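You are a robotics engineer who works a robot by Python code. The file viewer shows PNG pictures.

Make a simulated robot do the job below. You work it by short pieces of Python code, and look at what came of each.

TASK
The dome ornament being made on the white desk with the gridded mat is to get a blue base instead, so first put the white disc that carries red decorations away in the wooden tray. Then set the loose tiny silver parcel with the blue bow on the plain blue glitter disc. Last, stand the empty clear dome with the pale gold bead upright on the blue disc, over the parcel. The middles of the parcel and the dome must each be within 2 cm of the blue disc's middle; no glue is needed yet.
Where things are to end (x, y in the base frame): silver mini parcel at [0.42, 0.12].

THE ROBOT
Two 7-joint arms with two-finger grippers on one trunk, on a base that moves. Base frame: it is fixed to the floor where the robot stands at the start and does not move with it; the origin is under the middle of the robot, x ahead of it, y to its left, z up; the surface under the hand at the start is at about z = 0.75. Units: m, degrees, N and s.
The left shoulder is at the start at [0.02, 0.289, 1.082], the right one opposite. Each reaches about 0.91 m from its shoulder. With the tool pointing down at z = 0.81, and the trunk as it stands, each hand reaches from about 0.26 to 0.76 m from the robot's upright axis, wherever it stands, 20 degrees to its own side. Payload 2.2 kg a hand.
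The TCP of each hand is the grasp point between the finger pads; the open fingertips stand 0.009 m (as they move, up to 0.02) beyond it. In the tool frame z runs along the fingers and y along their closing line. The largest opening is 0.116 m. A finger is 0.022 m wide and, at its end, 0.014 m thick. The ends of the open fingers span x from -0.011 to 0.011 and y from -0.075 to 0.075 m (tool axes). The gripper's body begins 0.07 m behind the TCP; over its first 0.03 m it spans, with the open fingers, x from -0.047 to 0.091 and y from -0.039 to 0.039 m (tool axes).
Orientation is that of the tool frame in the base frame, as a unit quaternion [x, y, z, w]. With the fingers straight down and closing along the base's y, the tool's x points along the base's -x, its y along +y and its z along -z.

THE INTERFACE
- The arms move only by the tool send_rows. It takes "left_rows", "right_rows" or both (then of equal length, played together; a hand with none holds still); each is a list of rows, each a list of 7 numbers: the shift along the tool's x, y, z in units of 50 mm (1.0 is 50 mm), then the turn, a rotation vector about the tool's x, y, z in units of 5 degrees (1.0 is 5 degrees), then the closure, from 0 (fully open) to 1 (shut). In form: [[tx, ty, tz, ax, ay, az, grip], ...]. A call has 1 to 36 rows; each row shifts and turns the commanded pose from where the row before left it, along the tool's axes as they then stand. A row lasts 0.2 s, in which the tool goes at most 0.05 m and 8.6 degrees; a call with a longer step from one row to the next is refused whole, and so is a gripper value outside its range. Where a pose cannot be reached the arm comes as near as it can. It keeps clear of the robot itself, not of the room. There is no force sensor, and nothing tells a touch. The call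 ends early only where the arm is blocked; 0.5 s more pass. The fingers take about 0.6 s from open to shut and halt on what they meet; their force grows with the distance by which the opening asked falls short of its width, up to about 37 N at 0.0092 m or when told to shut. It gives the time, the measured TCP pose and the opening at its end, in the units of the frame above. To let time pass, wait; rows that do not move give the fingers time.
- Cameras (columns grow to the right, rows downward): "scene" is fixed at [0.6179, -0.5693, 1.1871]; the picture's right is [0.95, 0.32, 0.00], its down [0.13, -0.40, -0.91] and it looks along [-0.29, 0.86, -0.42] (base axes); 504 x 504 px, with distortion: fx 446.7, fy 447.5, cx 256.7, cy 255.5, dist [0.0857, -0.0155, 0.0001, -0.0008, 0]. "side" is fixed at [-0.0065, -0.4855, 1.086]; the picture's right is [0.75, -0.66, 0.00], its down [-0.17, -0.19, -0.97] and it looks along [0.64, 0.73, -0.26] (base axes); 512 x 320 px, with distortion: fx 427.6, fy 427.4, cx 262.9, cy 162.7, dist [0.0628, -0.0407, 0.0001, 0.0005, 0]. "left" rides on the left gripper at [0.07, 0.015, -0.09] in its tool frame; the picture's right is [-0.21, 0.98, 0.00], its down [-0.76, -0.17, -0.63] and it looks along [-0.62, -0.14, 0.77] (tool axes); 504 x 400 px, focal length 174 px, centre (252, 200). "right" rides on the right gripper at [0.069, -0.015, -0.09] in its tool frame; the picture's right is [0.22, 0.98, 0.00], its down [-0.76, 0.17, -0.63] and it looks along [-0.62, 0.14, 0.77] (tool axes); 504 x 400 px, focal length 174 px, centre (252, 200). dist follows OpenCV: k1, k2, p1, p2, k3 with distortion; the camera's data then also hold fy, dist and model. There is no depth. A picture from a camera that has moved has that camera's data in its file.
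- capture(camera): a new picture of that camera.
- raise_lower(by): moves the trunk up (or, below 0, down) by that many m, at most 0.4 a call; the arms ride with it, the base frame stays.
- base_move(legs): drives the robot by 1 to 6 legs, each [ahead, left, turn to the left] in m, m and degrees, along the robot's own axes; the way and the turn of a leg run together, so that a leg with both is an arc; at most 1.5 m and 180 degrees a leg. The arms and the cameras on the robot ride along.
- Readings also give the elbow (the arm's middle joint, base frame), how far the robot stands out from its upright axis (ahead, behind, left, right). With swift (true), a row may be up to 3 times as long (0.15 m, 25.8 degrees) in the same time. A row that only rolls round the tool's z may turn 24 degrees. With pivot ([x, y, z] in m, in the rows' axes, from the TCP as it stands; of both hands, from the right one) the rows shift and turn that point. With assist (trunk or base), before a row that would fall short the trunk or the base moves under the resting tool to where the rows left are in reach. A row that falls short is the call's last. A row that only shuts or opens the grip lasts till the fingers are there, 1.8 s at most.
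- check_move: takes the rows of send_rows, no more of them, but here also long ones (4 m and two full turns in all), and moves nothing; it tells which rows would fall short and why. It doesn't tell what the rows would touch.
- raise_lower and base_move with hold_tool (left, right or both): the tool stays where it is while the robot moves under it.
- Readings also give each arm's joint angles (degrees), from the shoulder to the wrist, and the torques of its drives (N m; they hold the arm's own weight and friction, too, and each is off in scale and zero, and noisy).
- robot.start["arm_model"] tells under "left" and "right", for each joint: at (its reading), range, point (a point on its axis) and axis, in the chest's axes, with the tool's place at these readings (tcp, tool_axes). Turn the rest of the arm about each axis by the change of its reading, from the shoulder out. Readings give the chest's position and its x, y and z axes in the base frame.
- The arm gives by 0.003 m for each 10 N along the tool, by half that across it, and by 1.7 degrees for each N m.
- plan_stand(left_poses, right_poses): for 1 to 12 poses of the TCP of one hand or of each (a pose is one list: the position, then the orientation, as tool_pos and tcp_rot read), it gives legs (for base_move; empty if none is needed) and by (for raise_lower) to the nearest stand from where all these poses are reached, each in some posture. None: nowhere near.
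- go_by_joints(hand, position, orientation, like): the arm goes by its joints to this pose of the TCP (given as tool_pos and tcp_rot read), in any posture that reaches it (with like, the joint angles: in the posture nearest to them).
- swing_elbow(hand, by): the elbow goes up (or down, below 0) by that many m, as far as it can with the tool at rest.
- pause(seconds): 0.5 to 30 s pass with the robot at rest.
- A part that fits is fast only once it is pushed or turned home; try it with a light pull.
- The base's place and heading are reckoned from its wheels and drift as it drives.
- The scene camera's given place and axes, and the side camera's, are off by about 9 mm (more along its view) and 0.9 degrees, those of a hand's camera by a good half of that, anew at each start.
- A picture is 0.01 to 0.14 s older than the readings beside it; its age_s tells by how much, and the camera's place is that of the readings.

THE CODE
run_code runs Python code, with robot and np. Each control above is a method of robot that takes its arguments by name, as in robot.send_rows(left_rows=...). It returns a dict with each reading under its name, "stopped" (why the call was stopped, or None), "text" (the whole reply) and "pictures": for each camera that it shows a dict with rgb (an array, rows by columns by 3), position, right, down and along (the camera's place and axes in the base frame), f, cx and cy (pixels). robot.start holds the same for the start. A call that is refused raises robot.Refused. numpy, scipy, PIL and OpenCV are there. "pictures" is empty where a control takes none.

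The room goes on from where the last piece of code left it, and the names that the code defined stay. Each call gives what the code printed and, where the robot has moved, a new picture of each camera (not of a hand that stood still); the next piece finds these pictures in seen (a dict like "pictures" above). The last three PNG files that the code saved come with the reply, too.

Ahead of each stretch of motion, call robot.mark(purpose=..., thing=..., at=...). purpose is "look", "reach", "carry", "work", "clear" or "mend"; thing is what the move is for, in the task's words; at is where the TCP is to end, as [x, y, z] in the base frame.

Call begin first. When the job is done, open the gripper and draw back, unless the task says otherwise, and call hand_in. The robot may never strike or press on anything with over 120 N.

Request:
begin()

```text
The code runs in /workdir/runs/start0.
time_s: 0.0
left_tool_pos: [0.581, 0.3543, 1.0627]
left_tcp_rot: [-0.001, 1.0, -0.001, -0.001]
left_finger_gap: 0.1145
left_joint angles: [145.2, 5.0, -3.8, 75.4, -2.1, -69.4, -5.3]
left_joint torques: [19.38, -1.9, -3.09, -7.79, -0.02, -0.28, 0.27]
left_elbow: [0.2501, 0.3245, 1.3606]
right_tool_pos: [0.3927, -0.0792, 1.0242]
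right_tcp_rot: [0.0, 1.0, 0.0, -0.001]
right_finger_gap: 0.1143
right_joint angles: [159.2, 0.1, 35.6, 110.9, -15.2, -52.8, 43.0]
right_joint torques: [13.09, 6.61, 0.25, -6.81, 0.29, 0.11, -0.36]
right_elbow: [0.1732, -0.2716, 1.4119]
trunk travel left (down, up): [-0.225, 0.265]
robot x, y, heading: [-0.0003, -0.0015, 0.3]
stands out: [0.628, 0.274, 0.43, 0.356]
chest position: [0.0029, 0.0019, 1.0807]
chest axes: [[1.0, 0.0, -0.0039], [0.0, 1.0, -0.0012], [0.0039, 0.0012, 1.0]]
at 0 s; pictures: scene, right, left, side
```

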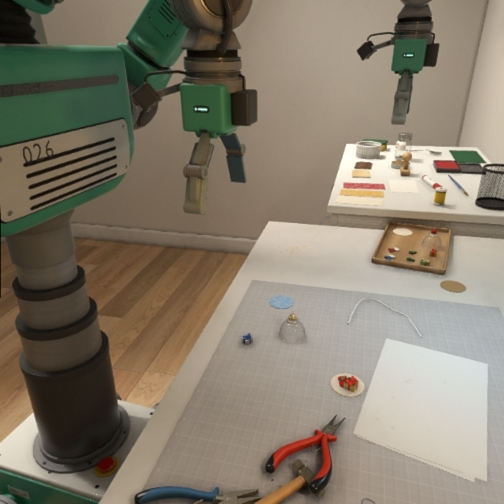

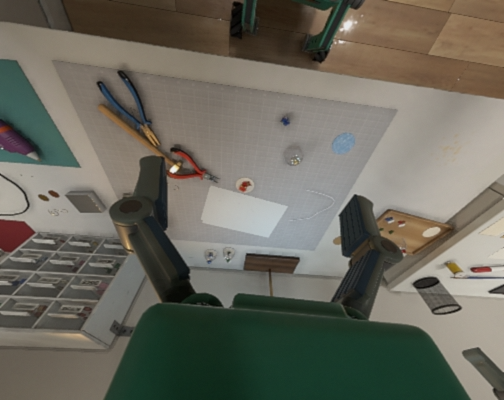

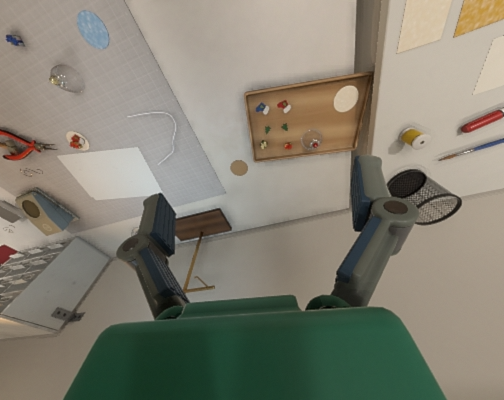

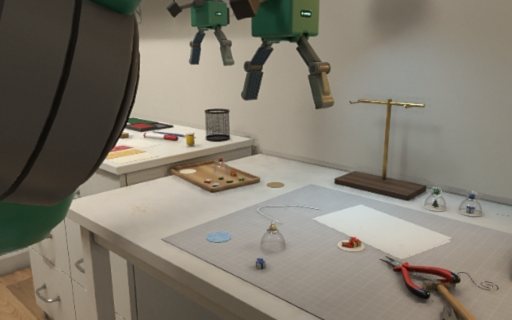

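```python
from PIL import Image
import cv2, json
S=robot.start
print(S.keys())
for k,p in S['pictures'].items():
    print(k,{a:(b if a!='rgb' else b.shape) for a,b in p.items()})
print(S['arm_model'])
def crop(p,box,s,name):
    im=Image.fromarray(p['rgb']).crop(box)
    im=im.resize((im.width*s,im.height*s),Image.BICUBIC); im.save(name)
P0=S['pictures']
crop(P0['scene'],(220,210,490,420),4,'a.png')
crop(P0['side'],(160,150,400,290),5,'b.png')
crop(P0['left'],(220,50,390,190),6,'c.png')
```

```text
dict_keys(['stopped', 'text', 'time_s', 'left_tool_pos', 'left_tcp_rot', 'left_finger_gap', 'left_joint angles', 'left_joint torques', 'left_elbow', 'right_tool_pos', 'right_tcp_rot', 'right_finger_gap', 'right_joint angles', 'right_joint torques', 'right_elbow', 'trunk travel left (down, up)', 'robot x, y, heading', 'stands out', 'chest position', 'chest axes', 'pictures', 'arm_model'])
scene {'position': array([ 0.6179, -0.5693,  1.1871]), 'right': array([0.9486, 0.3165, 0.    ]), 'down': array([ 0.1332, -0.3992, -0.9071]), 'along': array([-0.2871,  0.8605, -0.4208]), 'f': 446.7, 'cx': 256.7, 'cy': 255.5, 'fy': 447.5, 'dist': array([ 0.0857, -0.0155,  0.0001, -0.0008,  0.    ]), 'model': 'radial', 'age_s': 0.07, 'rgb': (504, 504, 3)}
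right {'position': array([ 0.3239, -0.0959,  1.116 ]), 'right': array([-0.2166,  0.9762, -0.0022]), 'down': array([0.7551, 0.1689, 0.6336]), 'along': array([ 0.6189,  0.1356, -0.7737]), 'f': 173.7, 'cx': 252.0, 'cy': 200.0, 'age_s': 0.025, 'rgb': (400, 504, 3)}
left {'position': array([0.5128, 0.3706, 1.1524]), 'right': array([ 0.2139,  0.9768, -0.0016]), 'down': array([ 0.7559, -0.1645,  0.6338]), 'along': array([ 0.6188, -0.1368, -0.7735]), 'f': 173.7, 'cx': 252.0, 'cy': 200.0, 'age_s': 0.046, 'rgb': (400, 504, 3)}
side {'position': array([-0.0065, -0.4855,  1.086 ]), 'right': array([ 0.7533, -0.6577,  0.    ]), 'down': array([-0.1677, -0.1921, -0.9669]), 'along': array([ 0.6359,  0.7284, -0.255 ]), 'f': 427.6, 'cx': 262.9, 'cy': 162.7, 'fy': 427.4, 'dist': array([ 0.0628, -0.0407,  0.0001,  0.0005,  0.    ]), 'model': 'radial', 'age_s': 0.06, 'rgb': (320, 512, 3)}
{'left': {'at': [145.23, 5.02, -3.81, 75.42, -2.07, -69.39, -5.28], 'range': [[-66.0, 170.0], [-23.0, 147.0], [-147.0, 147.0], [2.0, 144.0], [-164.0, 164.0], [-115.0, 115.0], [-172.0, 172.0]], 'point': [[0.0158, 0.2143, 0.0014], [0.0158, 0.2872, 0.0015], [0.0775, 0.2967, 0.0911], [0.2471, 0.3208, 0.2823], [0.3582, 0.3322, 0.2745], [0.5717, 0.352, 0.1955], [0.572, 0.3521, 0.1405]], 'axis': [[0.0, -1.0, -0.0012], [-0.8236, -0.0007, 0.5671], [-0.5649, -0.0865, -0.8206], [-0.1043, 0.994, -0.033], [-0.9344, -0.0866, 0.3456], [0.0919, -0.9958, -0.0009], [-0.0067, -0.0015, 1.0]], 'slides': [False, False, False, False, False, False, False], 'tcp': [0.573, 0.3523, -0.0121], 'tool_axes': [[-1.0, 0.0001, -0.0067], [0.0, 1.0, 0.0015], [0.0067, 0.0015, -1.0]]}, 'right': {'at': [159.25, 0.12, 35.61, 110.94, -15.21, -52.83, 43.03], 'range': [[-66.0, 170.0], [-23.0, 147.0], [-147.0, 147.0], [2.0, 144.0], [-164.0, 164.0], [-115.0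, 115.0], [-172.0, 172.0]], 'point': [[0.0158, -0.217, 0.0008], [0.0158, -0.2899, 0.0007], [0.0541, -0.2903, 0.103], [0.1673, -0.2729, 0.3328], [0.2491, -0.2079, 0.2925], [0.383, -0.0833, 0.1556], [0.3834, -0.0832, 0.1006]], 'axis': [[0.0, -1.0, -0.0012], [0.9365, 0.0004, -0.3508], [0.3508, -0.0033, 0.9365], [-0.5447, 0.8127, 0.2069], [0.5861, 0.5453, -0.5993], [0.683, -0.7304, 0.0033], [0.0068, 0.0018, -1.0]], 'slides': [False, False, False, False, False, False, False], 'tcp': [0.3844, -0.0829, -0.052], 'tool_axes': [[-1.0, -0.0008, -0.0068], [-0.0008, 1.0, 0.0018], [0.0068, 0.0018, -1.0]]}}
at 0 s; pictures: a.png, b.png, c.png
```

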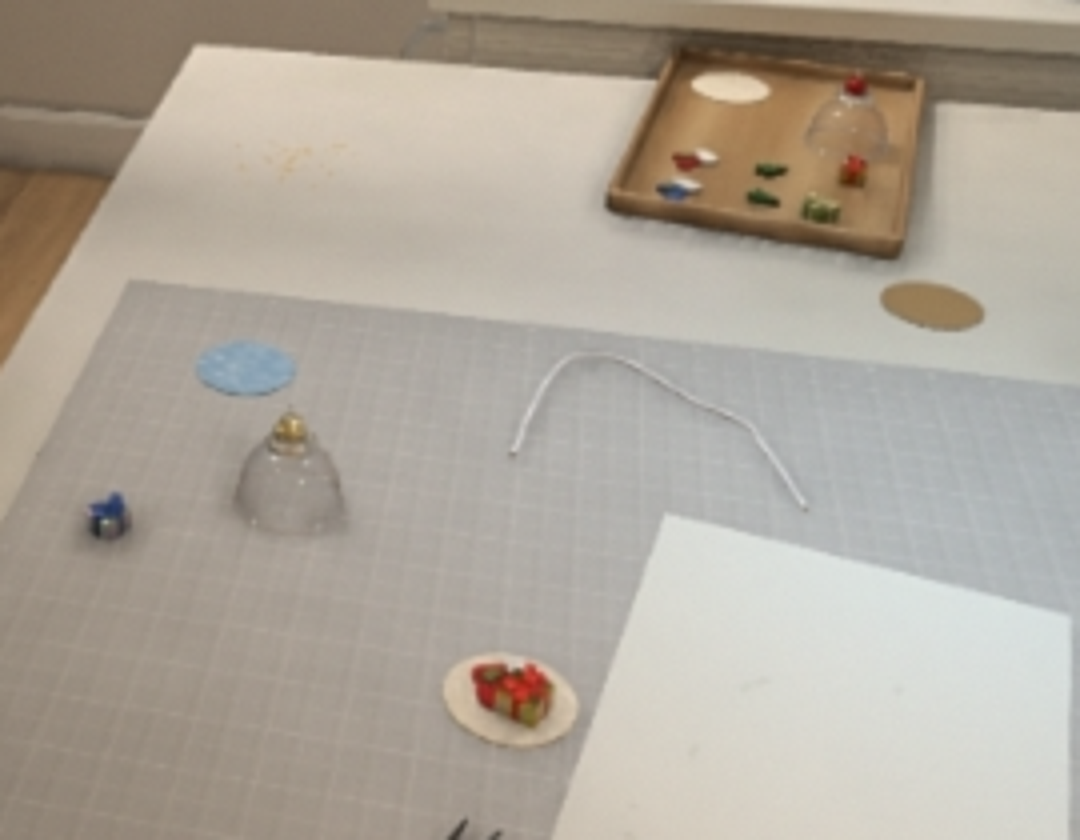

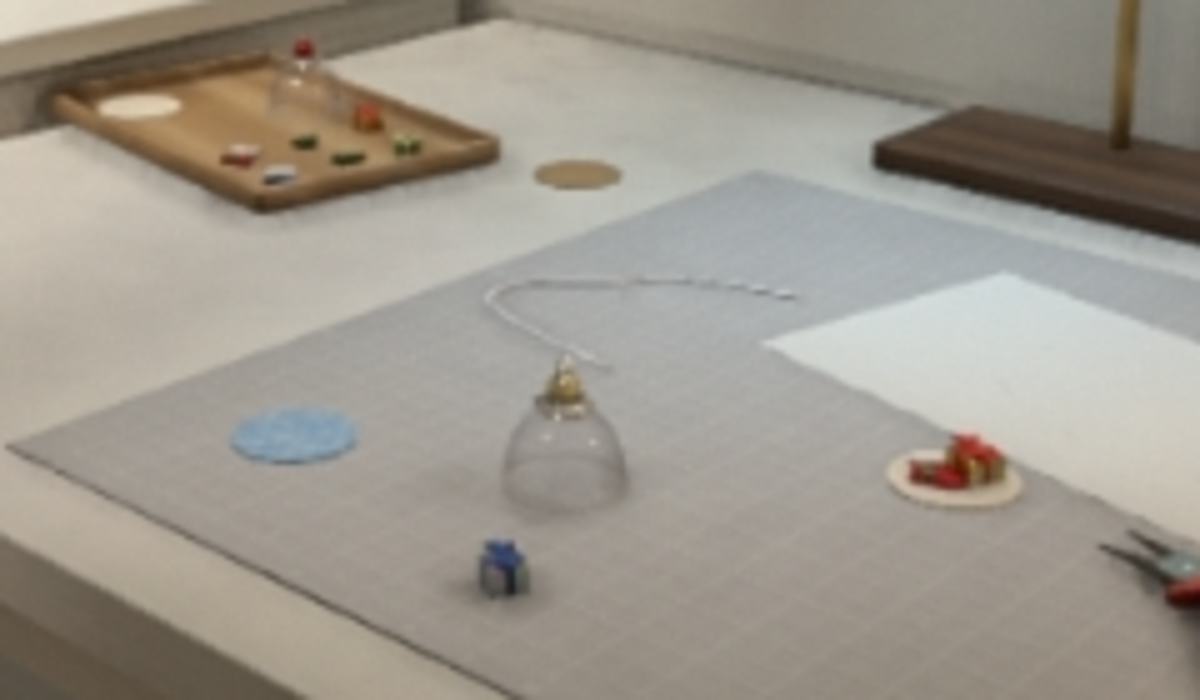

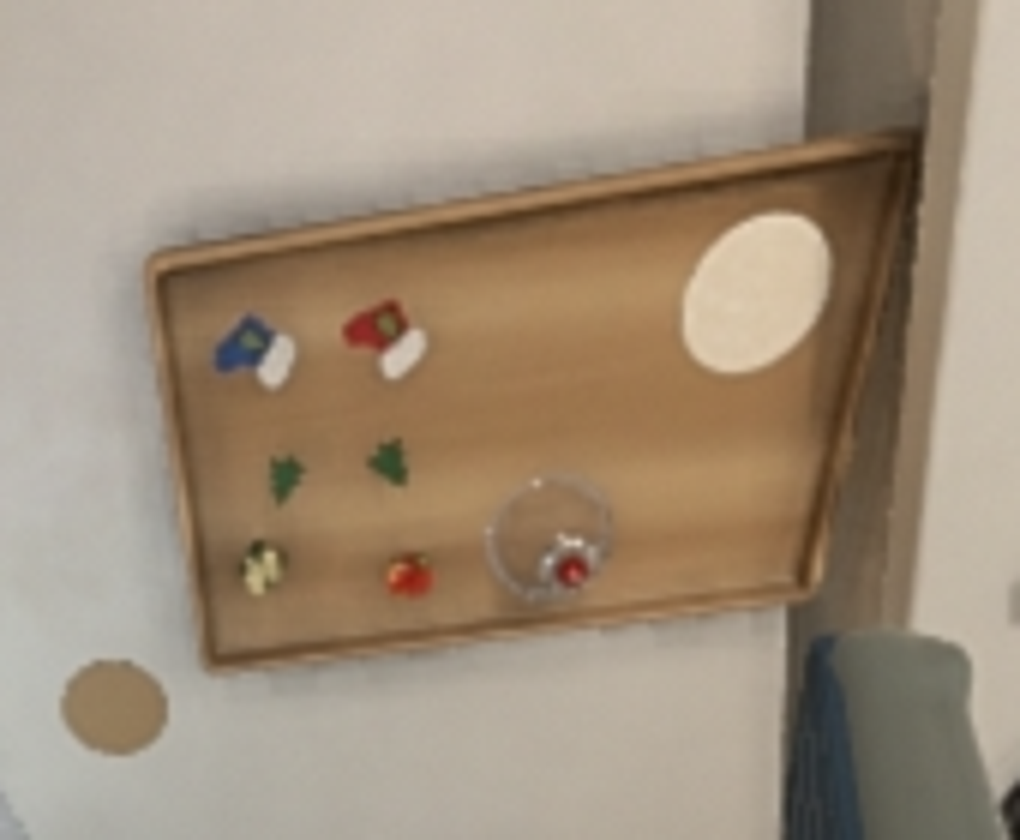

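```python
crop(P0['right'],(220,100,380,220),7,'a.png')
crop(P0['left'],(0,0,180,190),6,'b.png')
crop(P0['scene'],(320,360,380,410),16,'c.png')
```

```text
at 0 s; pictures: a.png, b.png, c.png
```

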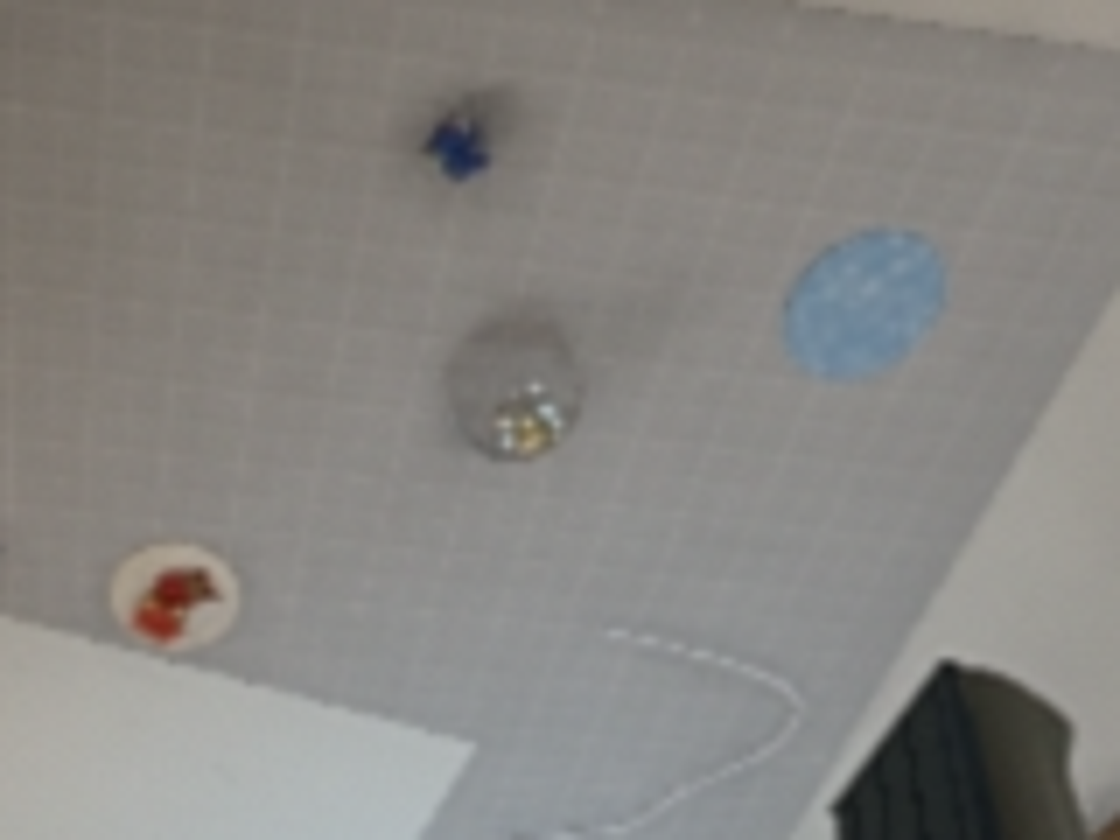

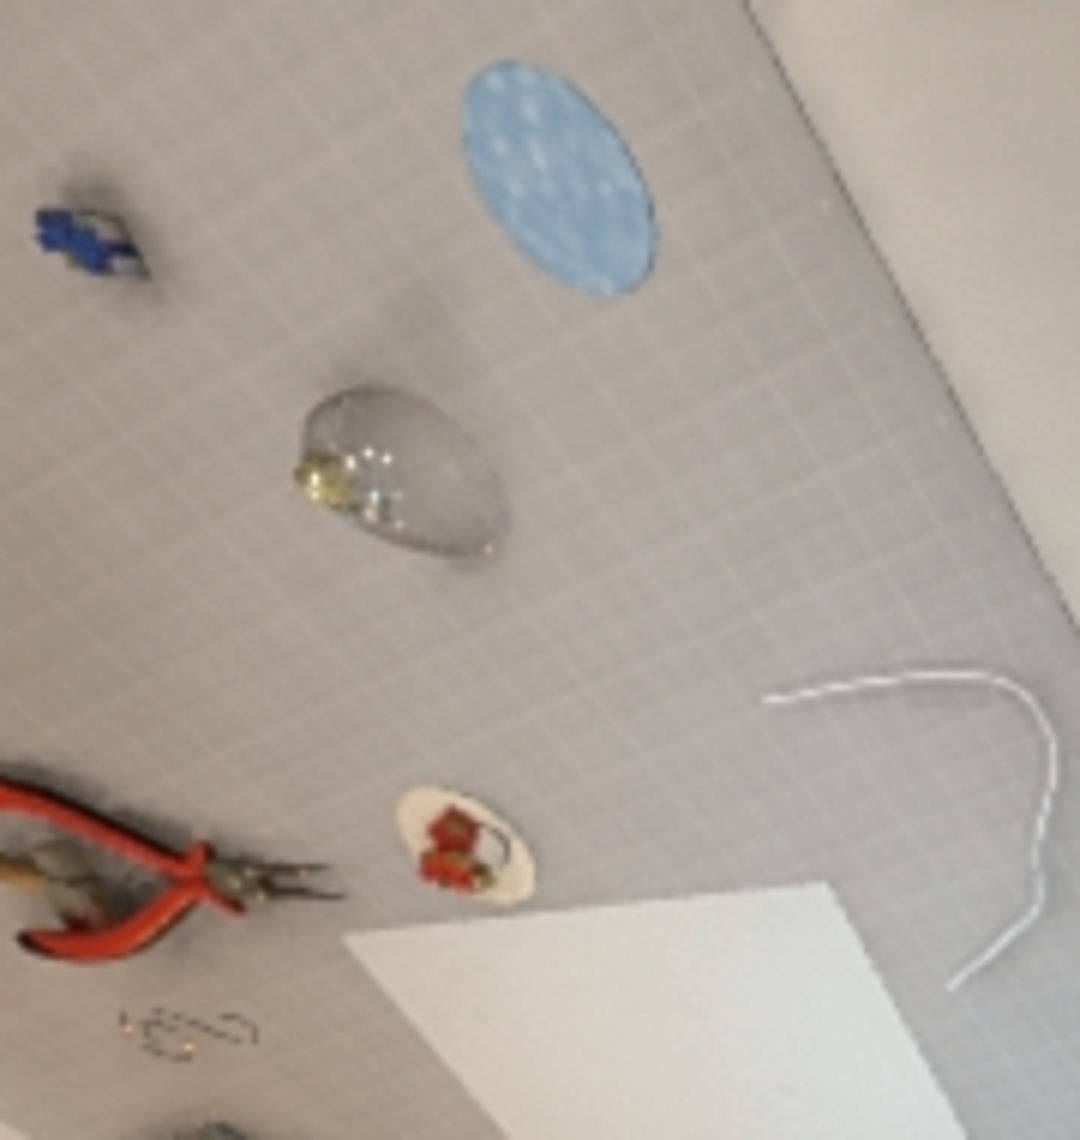

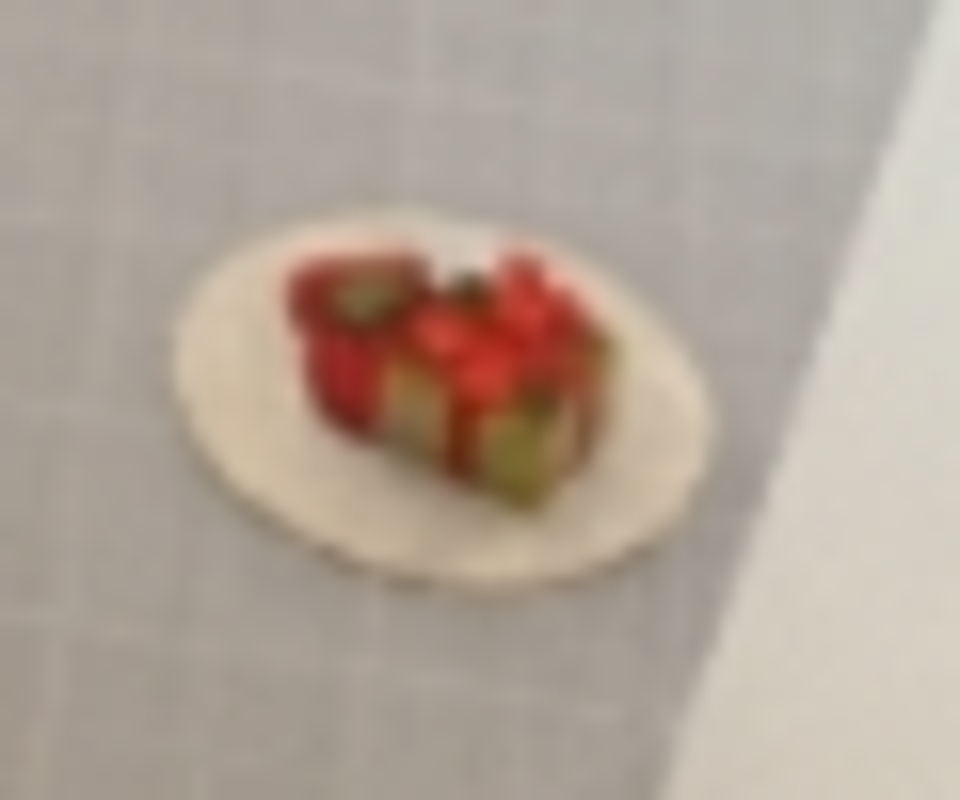

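```python
from scipy.spatial.transform import Rotation as R
from scipy.optimize import least_squares
def camR(p): 
    M=np.array([p['right'],p['down'],p['along']],float); u,_,vt=np.linalg.svd(M); return u@vt
def proj(p,X,d=None):
    M=camR(p); c=np.array(p['position'],float)
    if d is not None:
        c=c+M.T@d[:3]; M=R.from_rotvec(d[3:]).as_matrix()@M
    q=(np.atleast_2d(X)-c)@M.T
    x=q[:,0]/q[:,2]; y=q[:,1]/q[:,2]
    if 'dist' in p and p['dist'] is not None:
        k1,k2,p1,p2,k3=p['dist']; r2=x*x+y*y; s=1+k1*r2+k2*r2**2+k3*r2**3
        x,y=x*s+2*p1*x*y+p2*(r2+2*x*x), y*s+p1*(r2+2*y*y)+2*p2*x*y
    return np.stack([p['f']*x+p['cx'],p.get('fy',p['f'])*y+p['cy']],1)
def ray(p,uv,d=None):
    M=camR(p); c=np.array(p['position'],float)
    if d is not None:
        c=c+M.T@d[:3]; M=R.from_rotvec(d[3:]).as_matrix()@M
    K=np.array([[p['f'],0,p['cx']],[0,p.get('fy',p['f']),p['cy']],[0,0,1]])
    n=cv2.undistortPoints(np.array(uv,float).reshape(-1,1,2),K,np.array(p.get('dist',np.zeros(5)),float)).reshape(-1,2)
    return c,np.c_[n,np.ones(len(n))]@M
def onz(p,uv,z,d=None):
    c,v=ray(p,uv,d); return c+v*((z-c[2])/v[:,2])[:,None]
obs=[]
def add(cam,pic,o,s,D):
    for n,(x,y) in D.items(): obs.append((cam,pic,n,np.array([o[0]+x/s,o[1]+y/s])))
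add('scene',P0['scene'],(220,210),4,dict(blue=(246,368),deco=(510,699),twhite=(730,87),cork=(932,306),bead=(289,428),matc=(129,281),pap1=(666,514),pap2=(1070,616),s1=(513,454),s2=(806,508),rbead=(855,84),bow=(108,506)))
add('side',P0['side'],(160,150),5,dict(blue=(294,435),deco=(955,479),twhite=(140,106),cork=(578,174),bead=(565,385),matc=(7,446),pap1=(762,344),pap2=(1005,271),s1=(610,368),s2=(797,296),rbead=(304,48),bow=(502,552)))
add('right',P0['right'],(220,100),7,dict(blue=(864,304),deco=(175,597),bead=(530,432),pap1=(475,745),s1=(607,632),bow=(460,150)))
add('left',P0['left'],(0,0),6,dict(blue=(560,177),deco=(466,845),bead=(322,480),pap1=(826,882),s1=(765,701),s2=(948,989),bow=(70,238)))
add('left',P0['left'],(220,50),6,dict(twhite=(757,292),cork=(115,706),rbead=(572,571)))
add('right',P0['right'],(0,0),1,dict(matc=(397.5,109.5)))
cams=['scene','side','right','left']
def BA(obs,flat=('blue','deco','matc','pap1','pap2','s1','s2','cork'),show=True,sig=0.5):
    names=sorted({o[2] for o in obs})
    X0=[]
    for n in names:
        o=[o for o in obs if o[2]==n][0]; X0.append(onz(o[1],o[3],0.755)[0])
    x0=np.r_[np.zeros(24),np.ravel(X0),0.75]
    def f(x):
        D=x[:24].reshape(4,6); X=x[24:-1].reshape(-1,3); r=[]
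        for c,p,n,uv in obs: r+=list((proj(p,X[names.index(n)],D[cams.index(c)])[0]-uv)/sig)
        for i,c in enumerate(cams):
            k=1 if i<2 else 0.55
            r+=list(D[i,:3]/(0.0055*k))+list(D[i,3:]/(np.radians(0.55)*k))
        for n in flat:
            if n in names: r.append((X[names.index(n),2]-x[-1])/0.001)
        return np.array(r)
    s=least_squares(f,x0,loss='soft_l1',f_scale=2,x_scale=0.01)
    D=dict(zip(cams,s.x[:24].reshape(4,6))); X=dict(zip(names,s.x[24:-1].reshape(-1,3)))
    if show:
        C=np.linalg.inv(s.jac.T@s.jac); sd=np.sqrt(np.diag(C))
        for i,n in enumerate(names): print(n,X[n].round(4),sd[24+3*i:27+3*i].round(4))
        print('z',s.x[-1],sd[-1])
        for c in cams: print(c,(D[c][:3]*1000).round(1),np.degrees(D[c][3:]).round(2))
        print([(c,n,(proj(p,X[n],D[c])[0]-uv).round(1).tolist()) for c,p,n,uv in obs if np.abs(proj(p,X[n],D[c])[0]-uv).max()>0.7])
    return D,X
D,X=BA(obs)
```

```text
bead [0.4656 0.0255 0.7898] [0.0023 0.0024 0.0031]
blue [0.4188 0.121  0.7546] [0.0024 0.0025 0.0033]
bow [ 0.4017 -0.015   0.7645] [0.0023 0.0024 0.0032]
cork [0.7189 0.2893 0.7538] [0.0033 0.0032 0.0035]
deco [ 0.5699 -0.0622  0.7537] [0.0025 0.0024 0.0033]
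matc [0.3379 0.1855 0.7539] [0.0025 0.003  0.0034]
pap1 [0.6127 0.067  0.7544] [0.0027 0.0025 0.0033]
pap2 [0.7555 0.0516 0.7548] [0.0032 0.003  0.0034]
rbead [0.6787 0.4698 0.7959] [0.0034 0.004  0.0039]
s1 [0.5483 0.0894 0.7552] [0.0025 0.0025 0.0033]
s2 [0.6647 0.0909 0.7548] [0.0028 0.0027 0.0034]
twhite [0.6119 0.5381 0.7601] [0.0033 0.0046 0.0044]
z 0.7544078968167255 0.003330456123140536
scene [-1.6  1.4 -2.9] [0.15 0.99 0.04]
side [0.3 4.9 7.7] [-0.59 -0.23 -0.47]
right [-0.9  0.2  0. ] [-0.18  0.13 -0.02]
left [ 0.5  0.  -2.4] [-0.09  0.21  0.06]
[('side', 's2', [0.7, 0.2]), ('right', 's1', [-1.8, -0.7])]
at 0 s; pictures: none, as the robot has not moved
```

```python
crop(P0['scene'],(232,305,316,352),13,'a.png')
crop(P0['side'],(245,215,300,275),16,'b.png')
crop(P0['side'],(330,228,372,258),24,'c.png')
z=0.7535
def sc(pts,o,s): return np.array(pts,float)/s+np.array(o)
print('deco L/R', onz(P0['scene'],sc([(172,360),(718,430),(420,208),(490,590)],(320,360),16),z,D['scene']).round(4))
print('tray corners', onz(P0['left'],sc([(148,260),(922,130),(818,598),(207,672)],(220,50),6),0.768,D['left']).round(4))
print('tray corners', onz(P0['scene'],sc([(608,195),(678,50),(925,76),(902,243)],(220,210),4),0.768,D['scene']).round(4))
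print('tray items', onz(P0['left'],sc([(250,350),(385,338),(285,478),(390,463),(262,568),(408,574),(550,538),(757,292)],(220,50),6),0.76,D['left']).round(4))
print('blue', onz(P0['scene'],sc([(195,368),(298,368),(246,341),(246,396)],(220,210),4),z,D['scene']).round(4))
```

```text
deco L/R [[ 0.5471 -0.065   0.7535]
 [ 0.5934 -0.0579  0.7535]
 [ 0.5645 -0.0375  0.7535]
 [ 0.5776 -0.0842  0.7535]]
tray corners [[0.5589 0.3446 0.768 ]
 [0.5761 0.5776 0.768 ]
 [0.7233 0.57   0.768 ]
 [0.7037 0.3333 0.768 ]]
tray corners [[0.5592 0.3365 0.768 ]
 [0.5771 0.5732 0.768 ]
 [0.723  0.5723 0.768 ]
 [0.7044 0.3258 0.768 ]]
tray items [[0.593  0.3717 0.76  ]
 [0.5992 0.417  0.76  ]
 [0.6375 0.3765 0.76  ]
 [0.6404 0.4146 0.76  ]
 [0.669  0.3624 0.76  ]
 [0.6835 0.4174 0.76  ]
 [0.6809 0.4713 0.76  ]
 [0.6119 0.5382 0.76  ]]
blue [[0.3964 0.1153 0.7535]
 [0.442  0.1308 0.7535]
 [0.4119 0.147  0.7535]
 [0.4259 0.0994 0.7535]]
at 0 s; pictures: a.png, b.png, c.png
```

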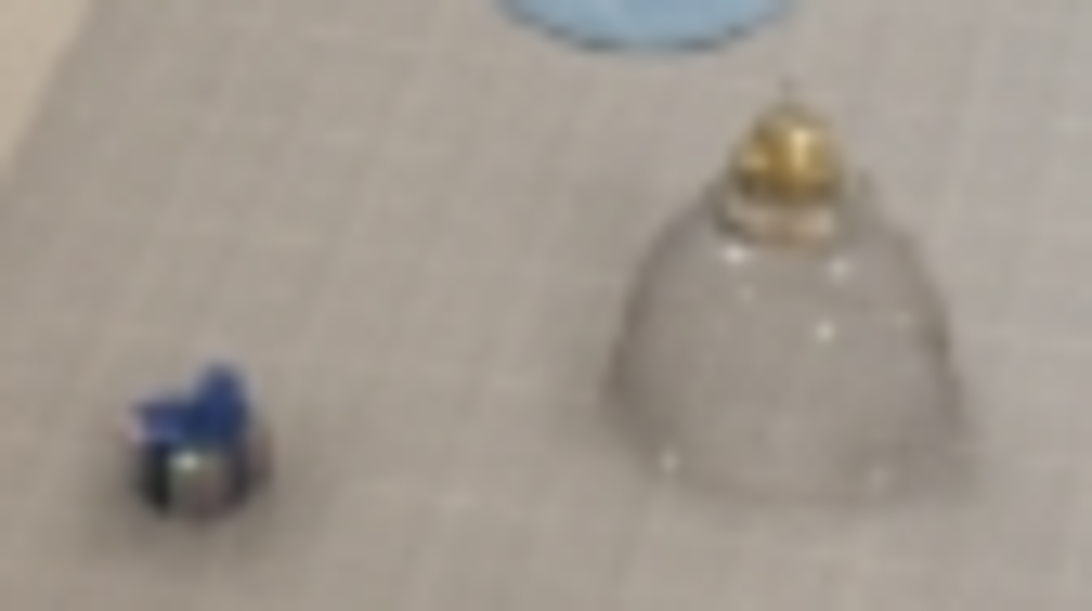

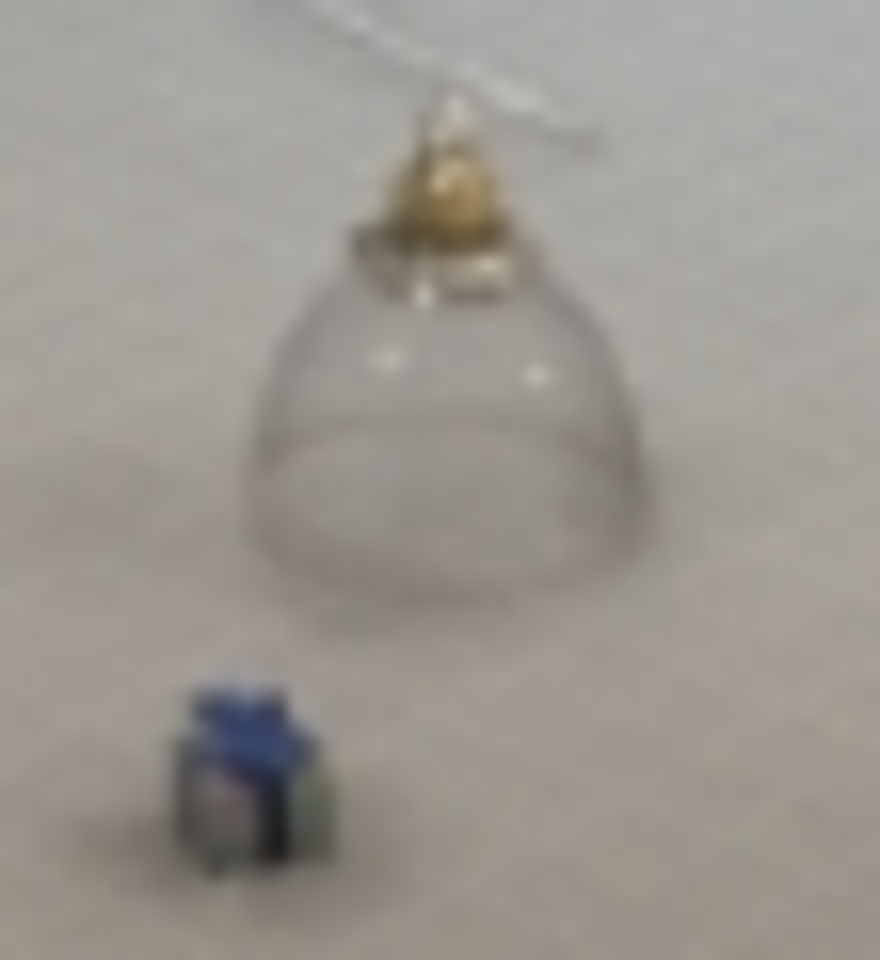

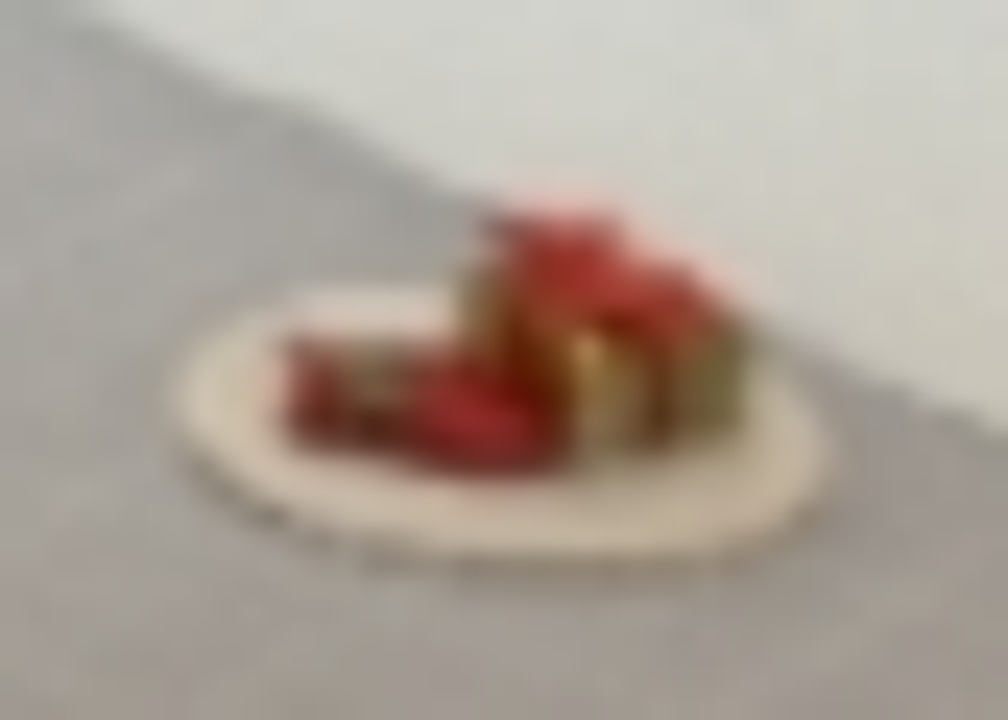

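```python
print('gold parcel base corners scene', onz(P0['scene'],sc([(383,448),(528,515),(607,432)],(320,360),16),0.7545,D['scene']).round(4))
print('gold parcel base corners side', onz(P0['side'],sc([(590,462),(745,425)],(330,228),24),0.7545,D['side']).round(4))
print('silver side', onz(P0['side'],sc([(175,835),(215,872),(335,850)],(245,215),16),0.7535,D['side']).round(4))
print('dome side', onz(P0['side'],sc([(245,510),(655,510),(450,605),(450,420)],(245,215),16),0.7535,D['side']).round(4))
def top(p,c,half,z,d=None,n=500):
    # image: up=+x, left=+y
    a=np.linspace(half,-half,n); gx,gy=np.meshgrid(c[0]+a,c[1]+a,indexing='ij')
    uv=proj(p,np.c_[gx.ravel(),gy.ravel(),np.full(n*n,z)],d).reshape(n,n,2).astype(np.float32)-0.5
    im=cv2.remap(p['rgb'],uv[...,0],uv[...,1],cv2.INTER_CUBIC)
    for k in range(-20,21):
        for ax in (0,1):
            v=round(c[ax]/0.01)*0.01+k*0.01; t=int(round((half-(v-c[ax]))/(2*half)*(n-1)))
            if 0<=t<n:
                if ax==0: cv2.line(im,(0,t),(8,t),(255,255,0),1); cv2.putText(im,'%.2f'%v,(10,t+4),0,0.35,(255,255,0))
                else: cv2.line(im,(t,0),(t,8),(255,255,0),1); cv2.putText(im,'%.2f'%v,(t-14,20),0,0.35,(255,255,0))
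    return im
ims=[top(P0[c],X['deco'],0.035,0.763,D[c]) for c in cams]
Image.fromarray(np.vstack([np.hstack(ims[:2]),np.hstack(ims[2:])])).save('a.png')
ims=[top(P0[c],X['bow'],0.025,0.762,D[c]) for c in cams]
Image.fromarray(np.vstack([np.hstack(ims[:2]),np.hstack(ims[2:])])).save('b.png')
Image.fromarray(top(P0['left'],(0.64,0.45),0.14,0.758,D['left'],900)).save('c.png')
```

```text
gold parcel base corners scene [[ 0.5665 -0.0711  0.7545]
 [ 0.5794 -0.0752  0.7545]
 [ 0.5844 -0.0626  0.7545]]
gold parcel base corners side [[ 0.5681 -0.0715  0.7545]
 [ 0.5814 -0.0752  0.7545]]
silver side [[ 0.396  -0.0104  0.7535]
 [ 0.394  -0.0187  0.7535]
 [ 0.4056 -0.0233  0.7535]]
dome side [[0.4493 0.0401 0.7535]
 [0.4824 0.0101 0.7535]
 [0.4502 0.0082 0.7535]
 [0.4815 0.0421 0.7535]]
at 0 s; pictures: a.png, b.png, c.png
```

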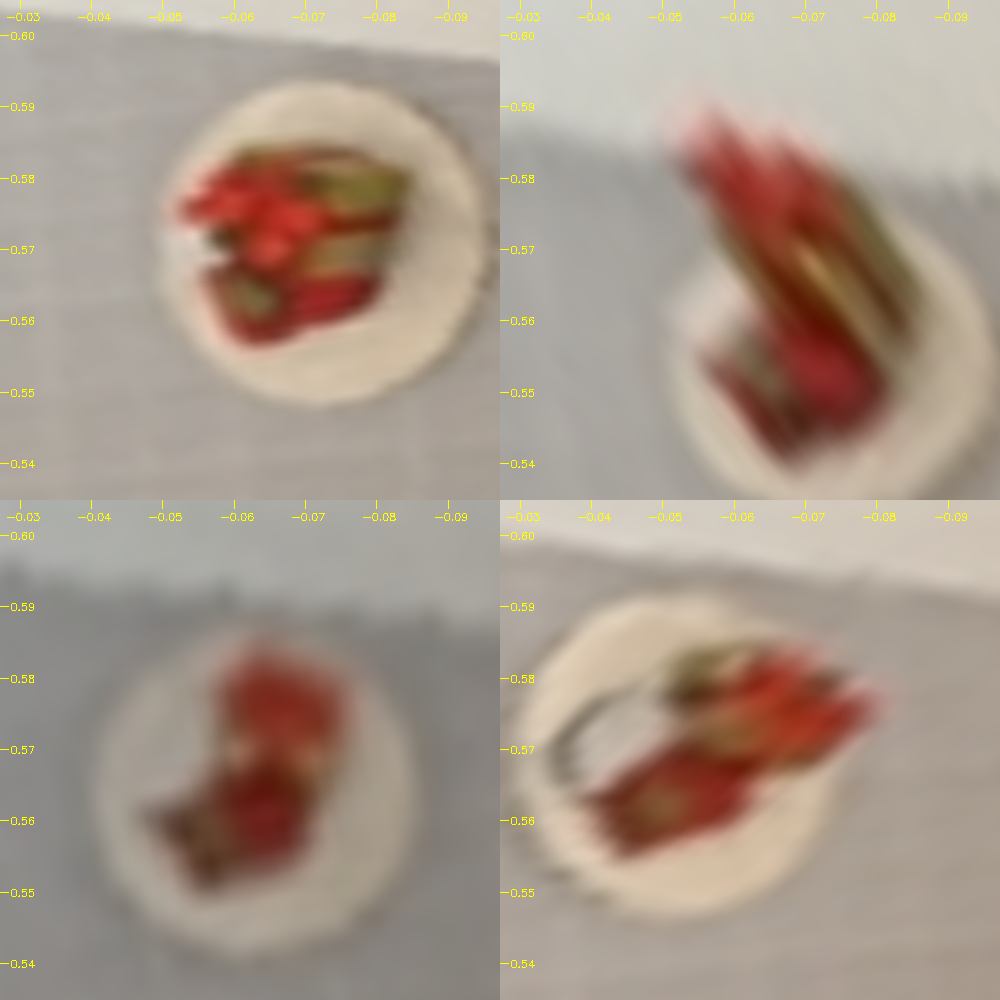

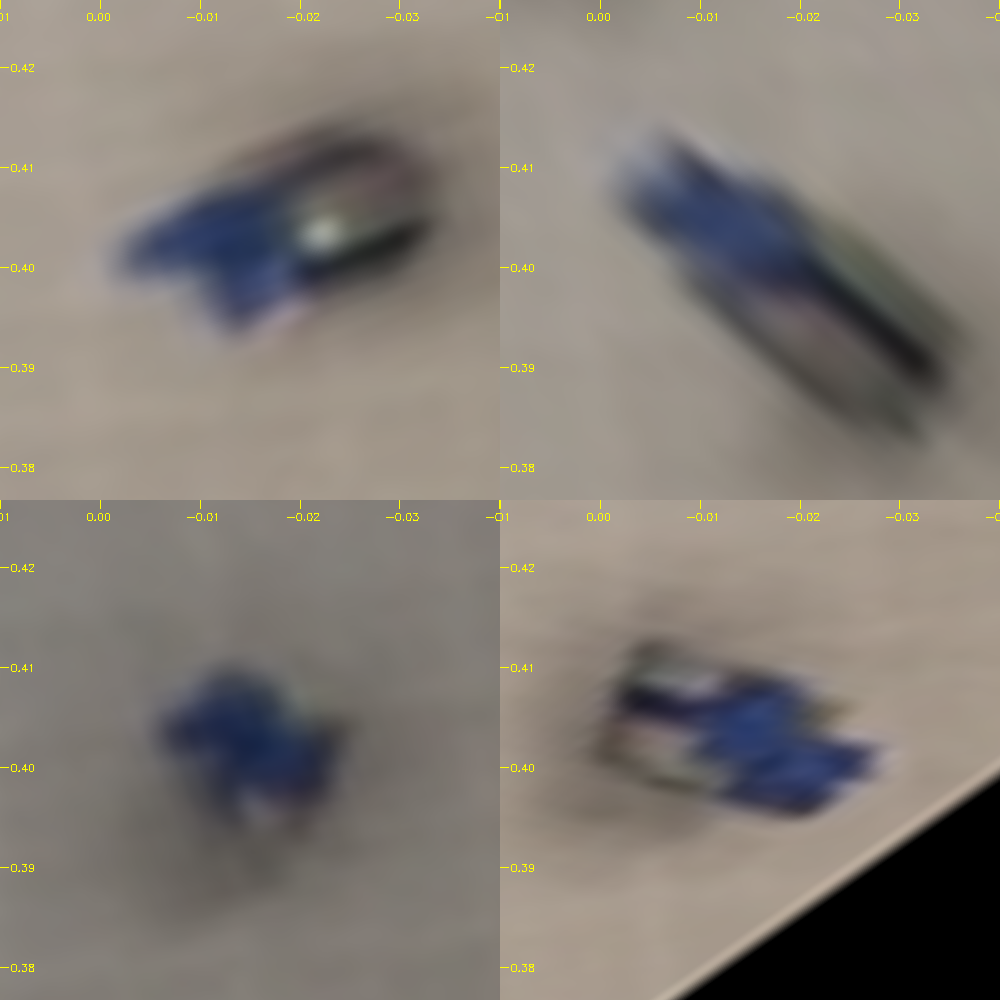

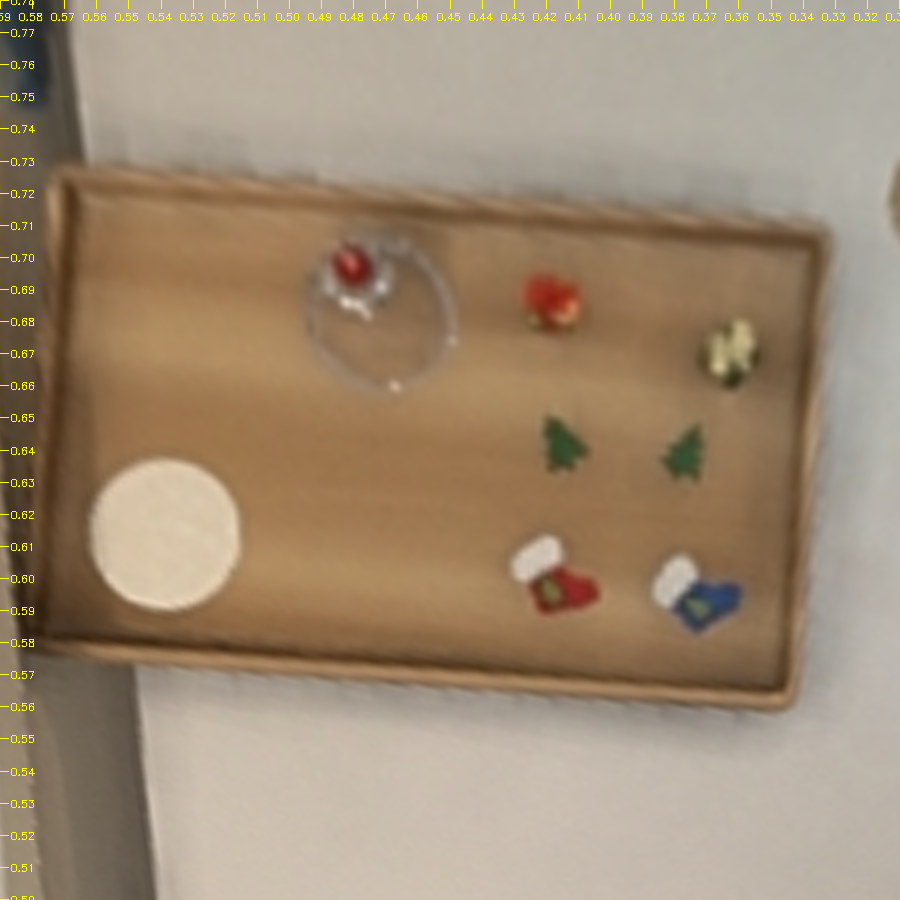

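```python
from scipy.spatial.transform import Slerp
from scipy.interpolate import CubicSpline, PchipInterpolator
last=dict(S)
def Rdown(yaw,tilt=0):
    return R.from_euler('z',yaw,degrees=True)*R.from_euler('y',tilt,degrees=True)*R.from_quat([0,1,0,0])
grip={'left':0.0,'right':0.0}
def pose(h): return np.array(last[h+'_tool_pos'],float),R.from_quat(last[h+'_tcp_rot'])
def path(h,wps,Rg=None,g=None,vmax=0.04,rmax=7,n=None,start=None,gspan=(0,1)):
    p0,R0=start or pose(h)
    if Rg is None: Rg=R0
    g0=grip[h]; g=g0 if g is None else g
    W=np.vstack([p0]+[np.array(w,float) for w in wps])
    d=np.r_[0,np.cumsum(np.maximum(np.linalg.norm(np.diff(W,axis=0),axis=1),1e-6))]
    cs=PchipInterpolator(d/d[-1],W)
    u=np.linspace(0,1,400); Q=cs(u); L=np.r_[0,np.cumsum(np.linalg.norm(np.diff(Q,axis=0),axis=1))]
    ang=np.degrees((R0.inv()*Rg).magnitude())
    if n is None: n=int(max(2,np.ceil(1.5*L[-1]/vmax),np.ceil(1.5*ang/rmax)))
    t=np.arange(1,n+1)/n; s=3*t**2-2*t**3
    Pn=cs(np.interp(s*L[-1],L,u)); sl=Slerp([0,1],R.concatenate([R0,Rg]))
    rows=[]; p,Rc=p0,R0
    for i in range(n):
        Rn=sl(min(1,s[i])); k=np.clip((t[i]-gspan[0])/(gspan[1]-gspan[0]),0,1)
        rows.append([*(Rc.inv().apply(Pn[i]-p)/0.05),*(np.degrees((Rc.inv()*Rn).as_rotvec())/5),g0+(g-g0)*k])
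        p,Rc=Pn[i],Rn
    return [[float(x) for x in r] for r in rows]
def send(**k):
    global last
    r=robot.send_rows(**{h+'_rows':v for h,v in k.items()}); last=r
    for h,v in k.items():
        grip[h]=v[-1][6]
        print(h,r[h+'_tool_pos'],r[h+'_tcp_rot'],'gap',r[h+'_finger_gap'],'tq',r[h+'_joint torques'])
    print('stopped',r['stopped'],'t',r['time_s'],'chest',r['chest position'],'base',r['robot x, y, heading'])
    return r
rows=path('left',[(0.58,0.15,0.96),(0.575,-0.066,0.85)],Rdown(-18),0.55)
print(len(rows))
print(robot.check_move(left_rows=rows)['text'])
rows2=rows+path('left',[(0.575,-0.066,0.775)],start=(np.array((0.575,-0.066,0.85)),Rdown(-18)))
print(robot.check_move(left_rows=rows2))
```

```text
18
every row is in reach
{'stopped': None, 'text': 'every row is in reach', 'every row is in reach': '', 'pictures': {}}
at 0 s; pictures: scene, side
```

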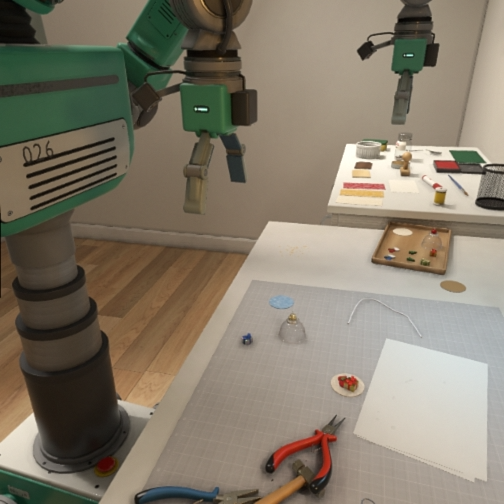

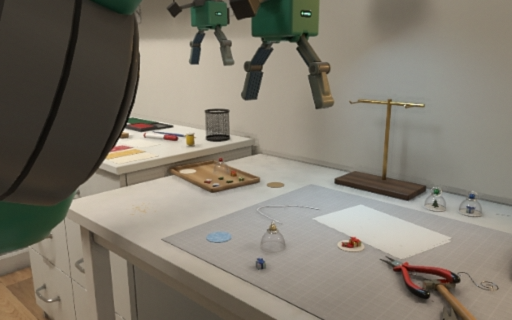

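```python
robot.mark(purpose='reach',thing='white disc with red decorations',at=[0.575,-0.066,0.776])
rows=path('left',[(0.58,0.12,0.95),(0.575,-0.066,0.825)],Rdown(-18),0.58)
r=send(left=rows)
print(r['text'])
```

```text
left [0.5748, -0.0656, 0.8253] [0.158, 0.987, 0.002, -0.001] gap 0.0477 tq [22.14, 4.64, 0.62, -5.69, 0.1, -0.31, 0.32]
stopped None t 4.9 chest [0.0052, -0.0009, 1.0792] base [-0.0003, -0.0015, 0.3]
time_s: 4.9
left_tool_pos: [0.5748, -0.0656, 0.8253]
left_tcp_rot: [0.158, 0.987, 0.002, -0.001]
left_finger_gap: 0.0477
left_joint angles: [109.3, -19.1, 37.2, 52.8, -33.4, -62.4, 29.4]
left_joint torques: [22.14, 4.64, 0.62, -5.69, 0.1, -0.31, 0.32]
left_elbow: [0.348, 0.1512, 1.1686]
right_tool_pos: [0.3925, -0.083, 1.0253]
right_tcp_rot: [0.0, 1.0, 0.0, -0.001]
right_finger_gap: 0.1143
right_joint angles: [159.3, 0.1, 35.7, 110.9, -15.2, -53.0, 43.1]
right_joint torques: [12.67, 6.74, 0.43, -6.81, 0.28, 0.15, -0.25]
right_elbow: [0.1715, -0.2733, 1.4128]
left joints allow a turn about the tool's z of: [210.0, -40.0]
trunk travel left (down, up): [-0.225, 0.265]
robot x, y, heading: [-0.0003, -0.0015, 0.3]
stands out: [0.63, 0.274, 0.36, 0.358]
chest position: [0.0052, -0.0009, 1.0792]
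chest axes: [[1.0, 0.0, -0.0041], [0.0, 1.0, 0.001], [0.0041, -0.001, 1.0]]
at 5 s; pictures: scene, left, side
```

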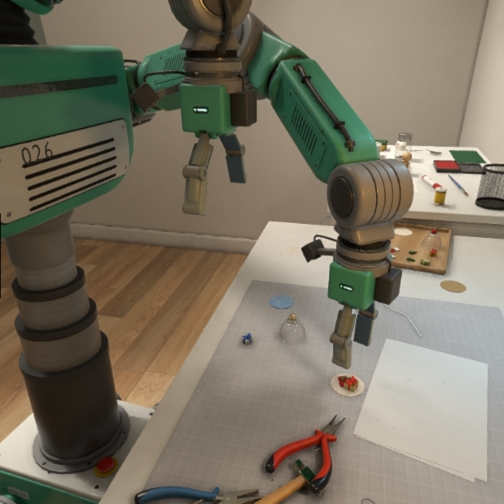

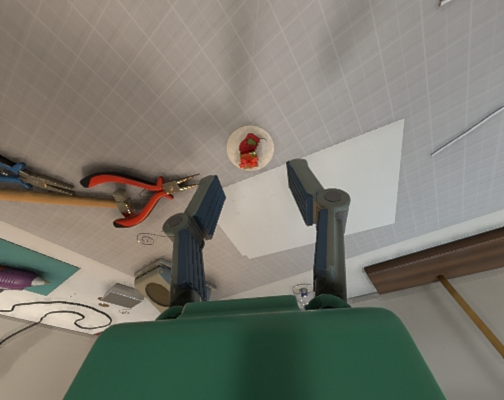

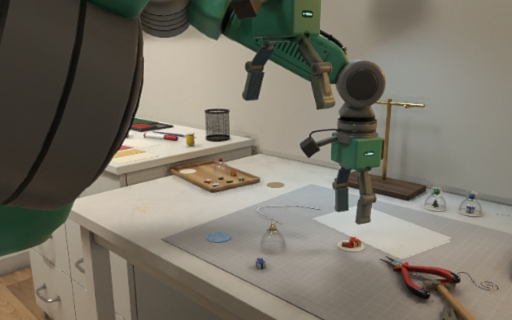

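```python
P1=dict(seen); L1=dict(last)
crop(P1['left'],(190,110,330,220),8,'a.png')
crop(P1['scene'],(315,300,395,405),10,'b.png')
crop(P1['side'],(320,180,390,260),12,'c.png')
print({k:v for k,v in P1['left'].items() if k!='rgb'})
```

```text
{'position': array([ 0.5122, -0.0292,  0.9167]), 'right': array([0.5073, 0.8618, 0.0026]), 'down': array([ 0.6669, -0.3945,  0.6321]), 'along': array([ 0.5459, -0.3189, -0.7748]), 'f': 173.7, 'cx': 252.0, 'cy': 200.0, 'age_s': 0.045}
at 5 s; pictures: a.png, b.png, c.png
```

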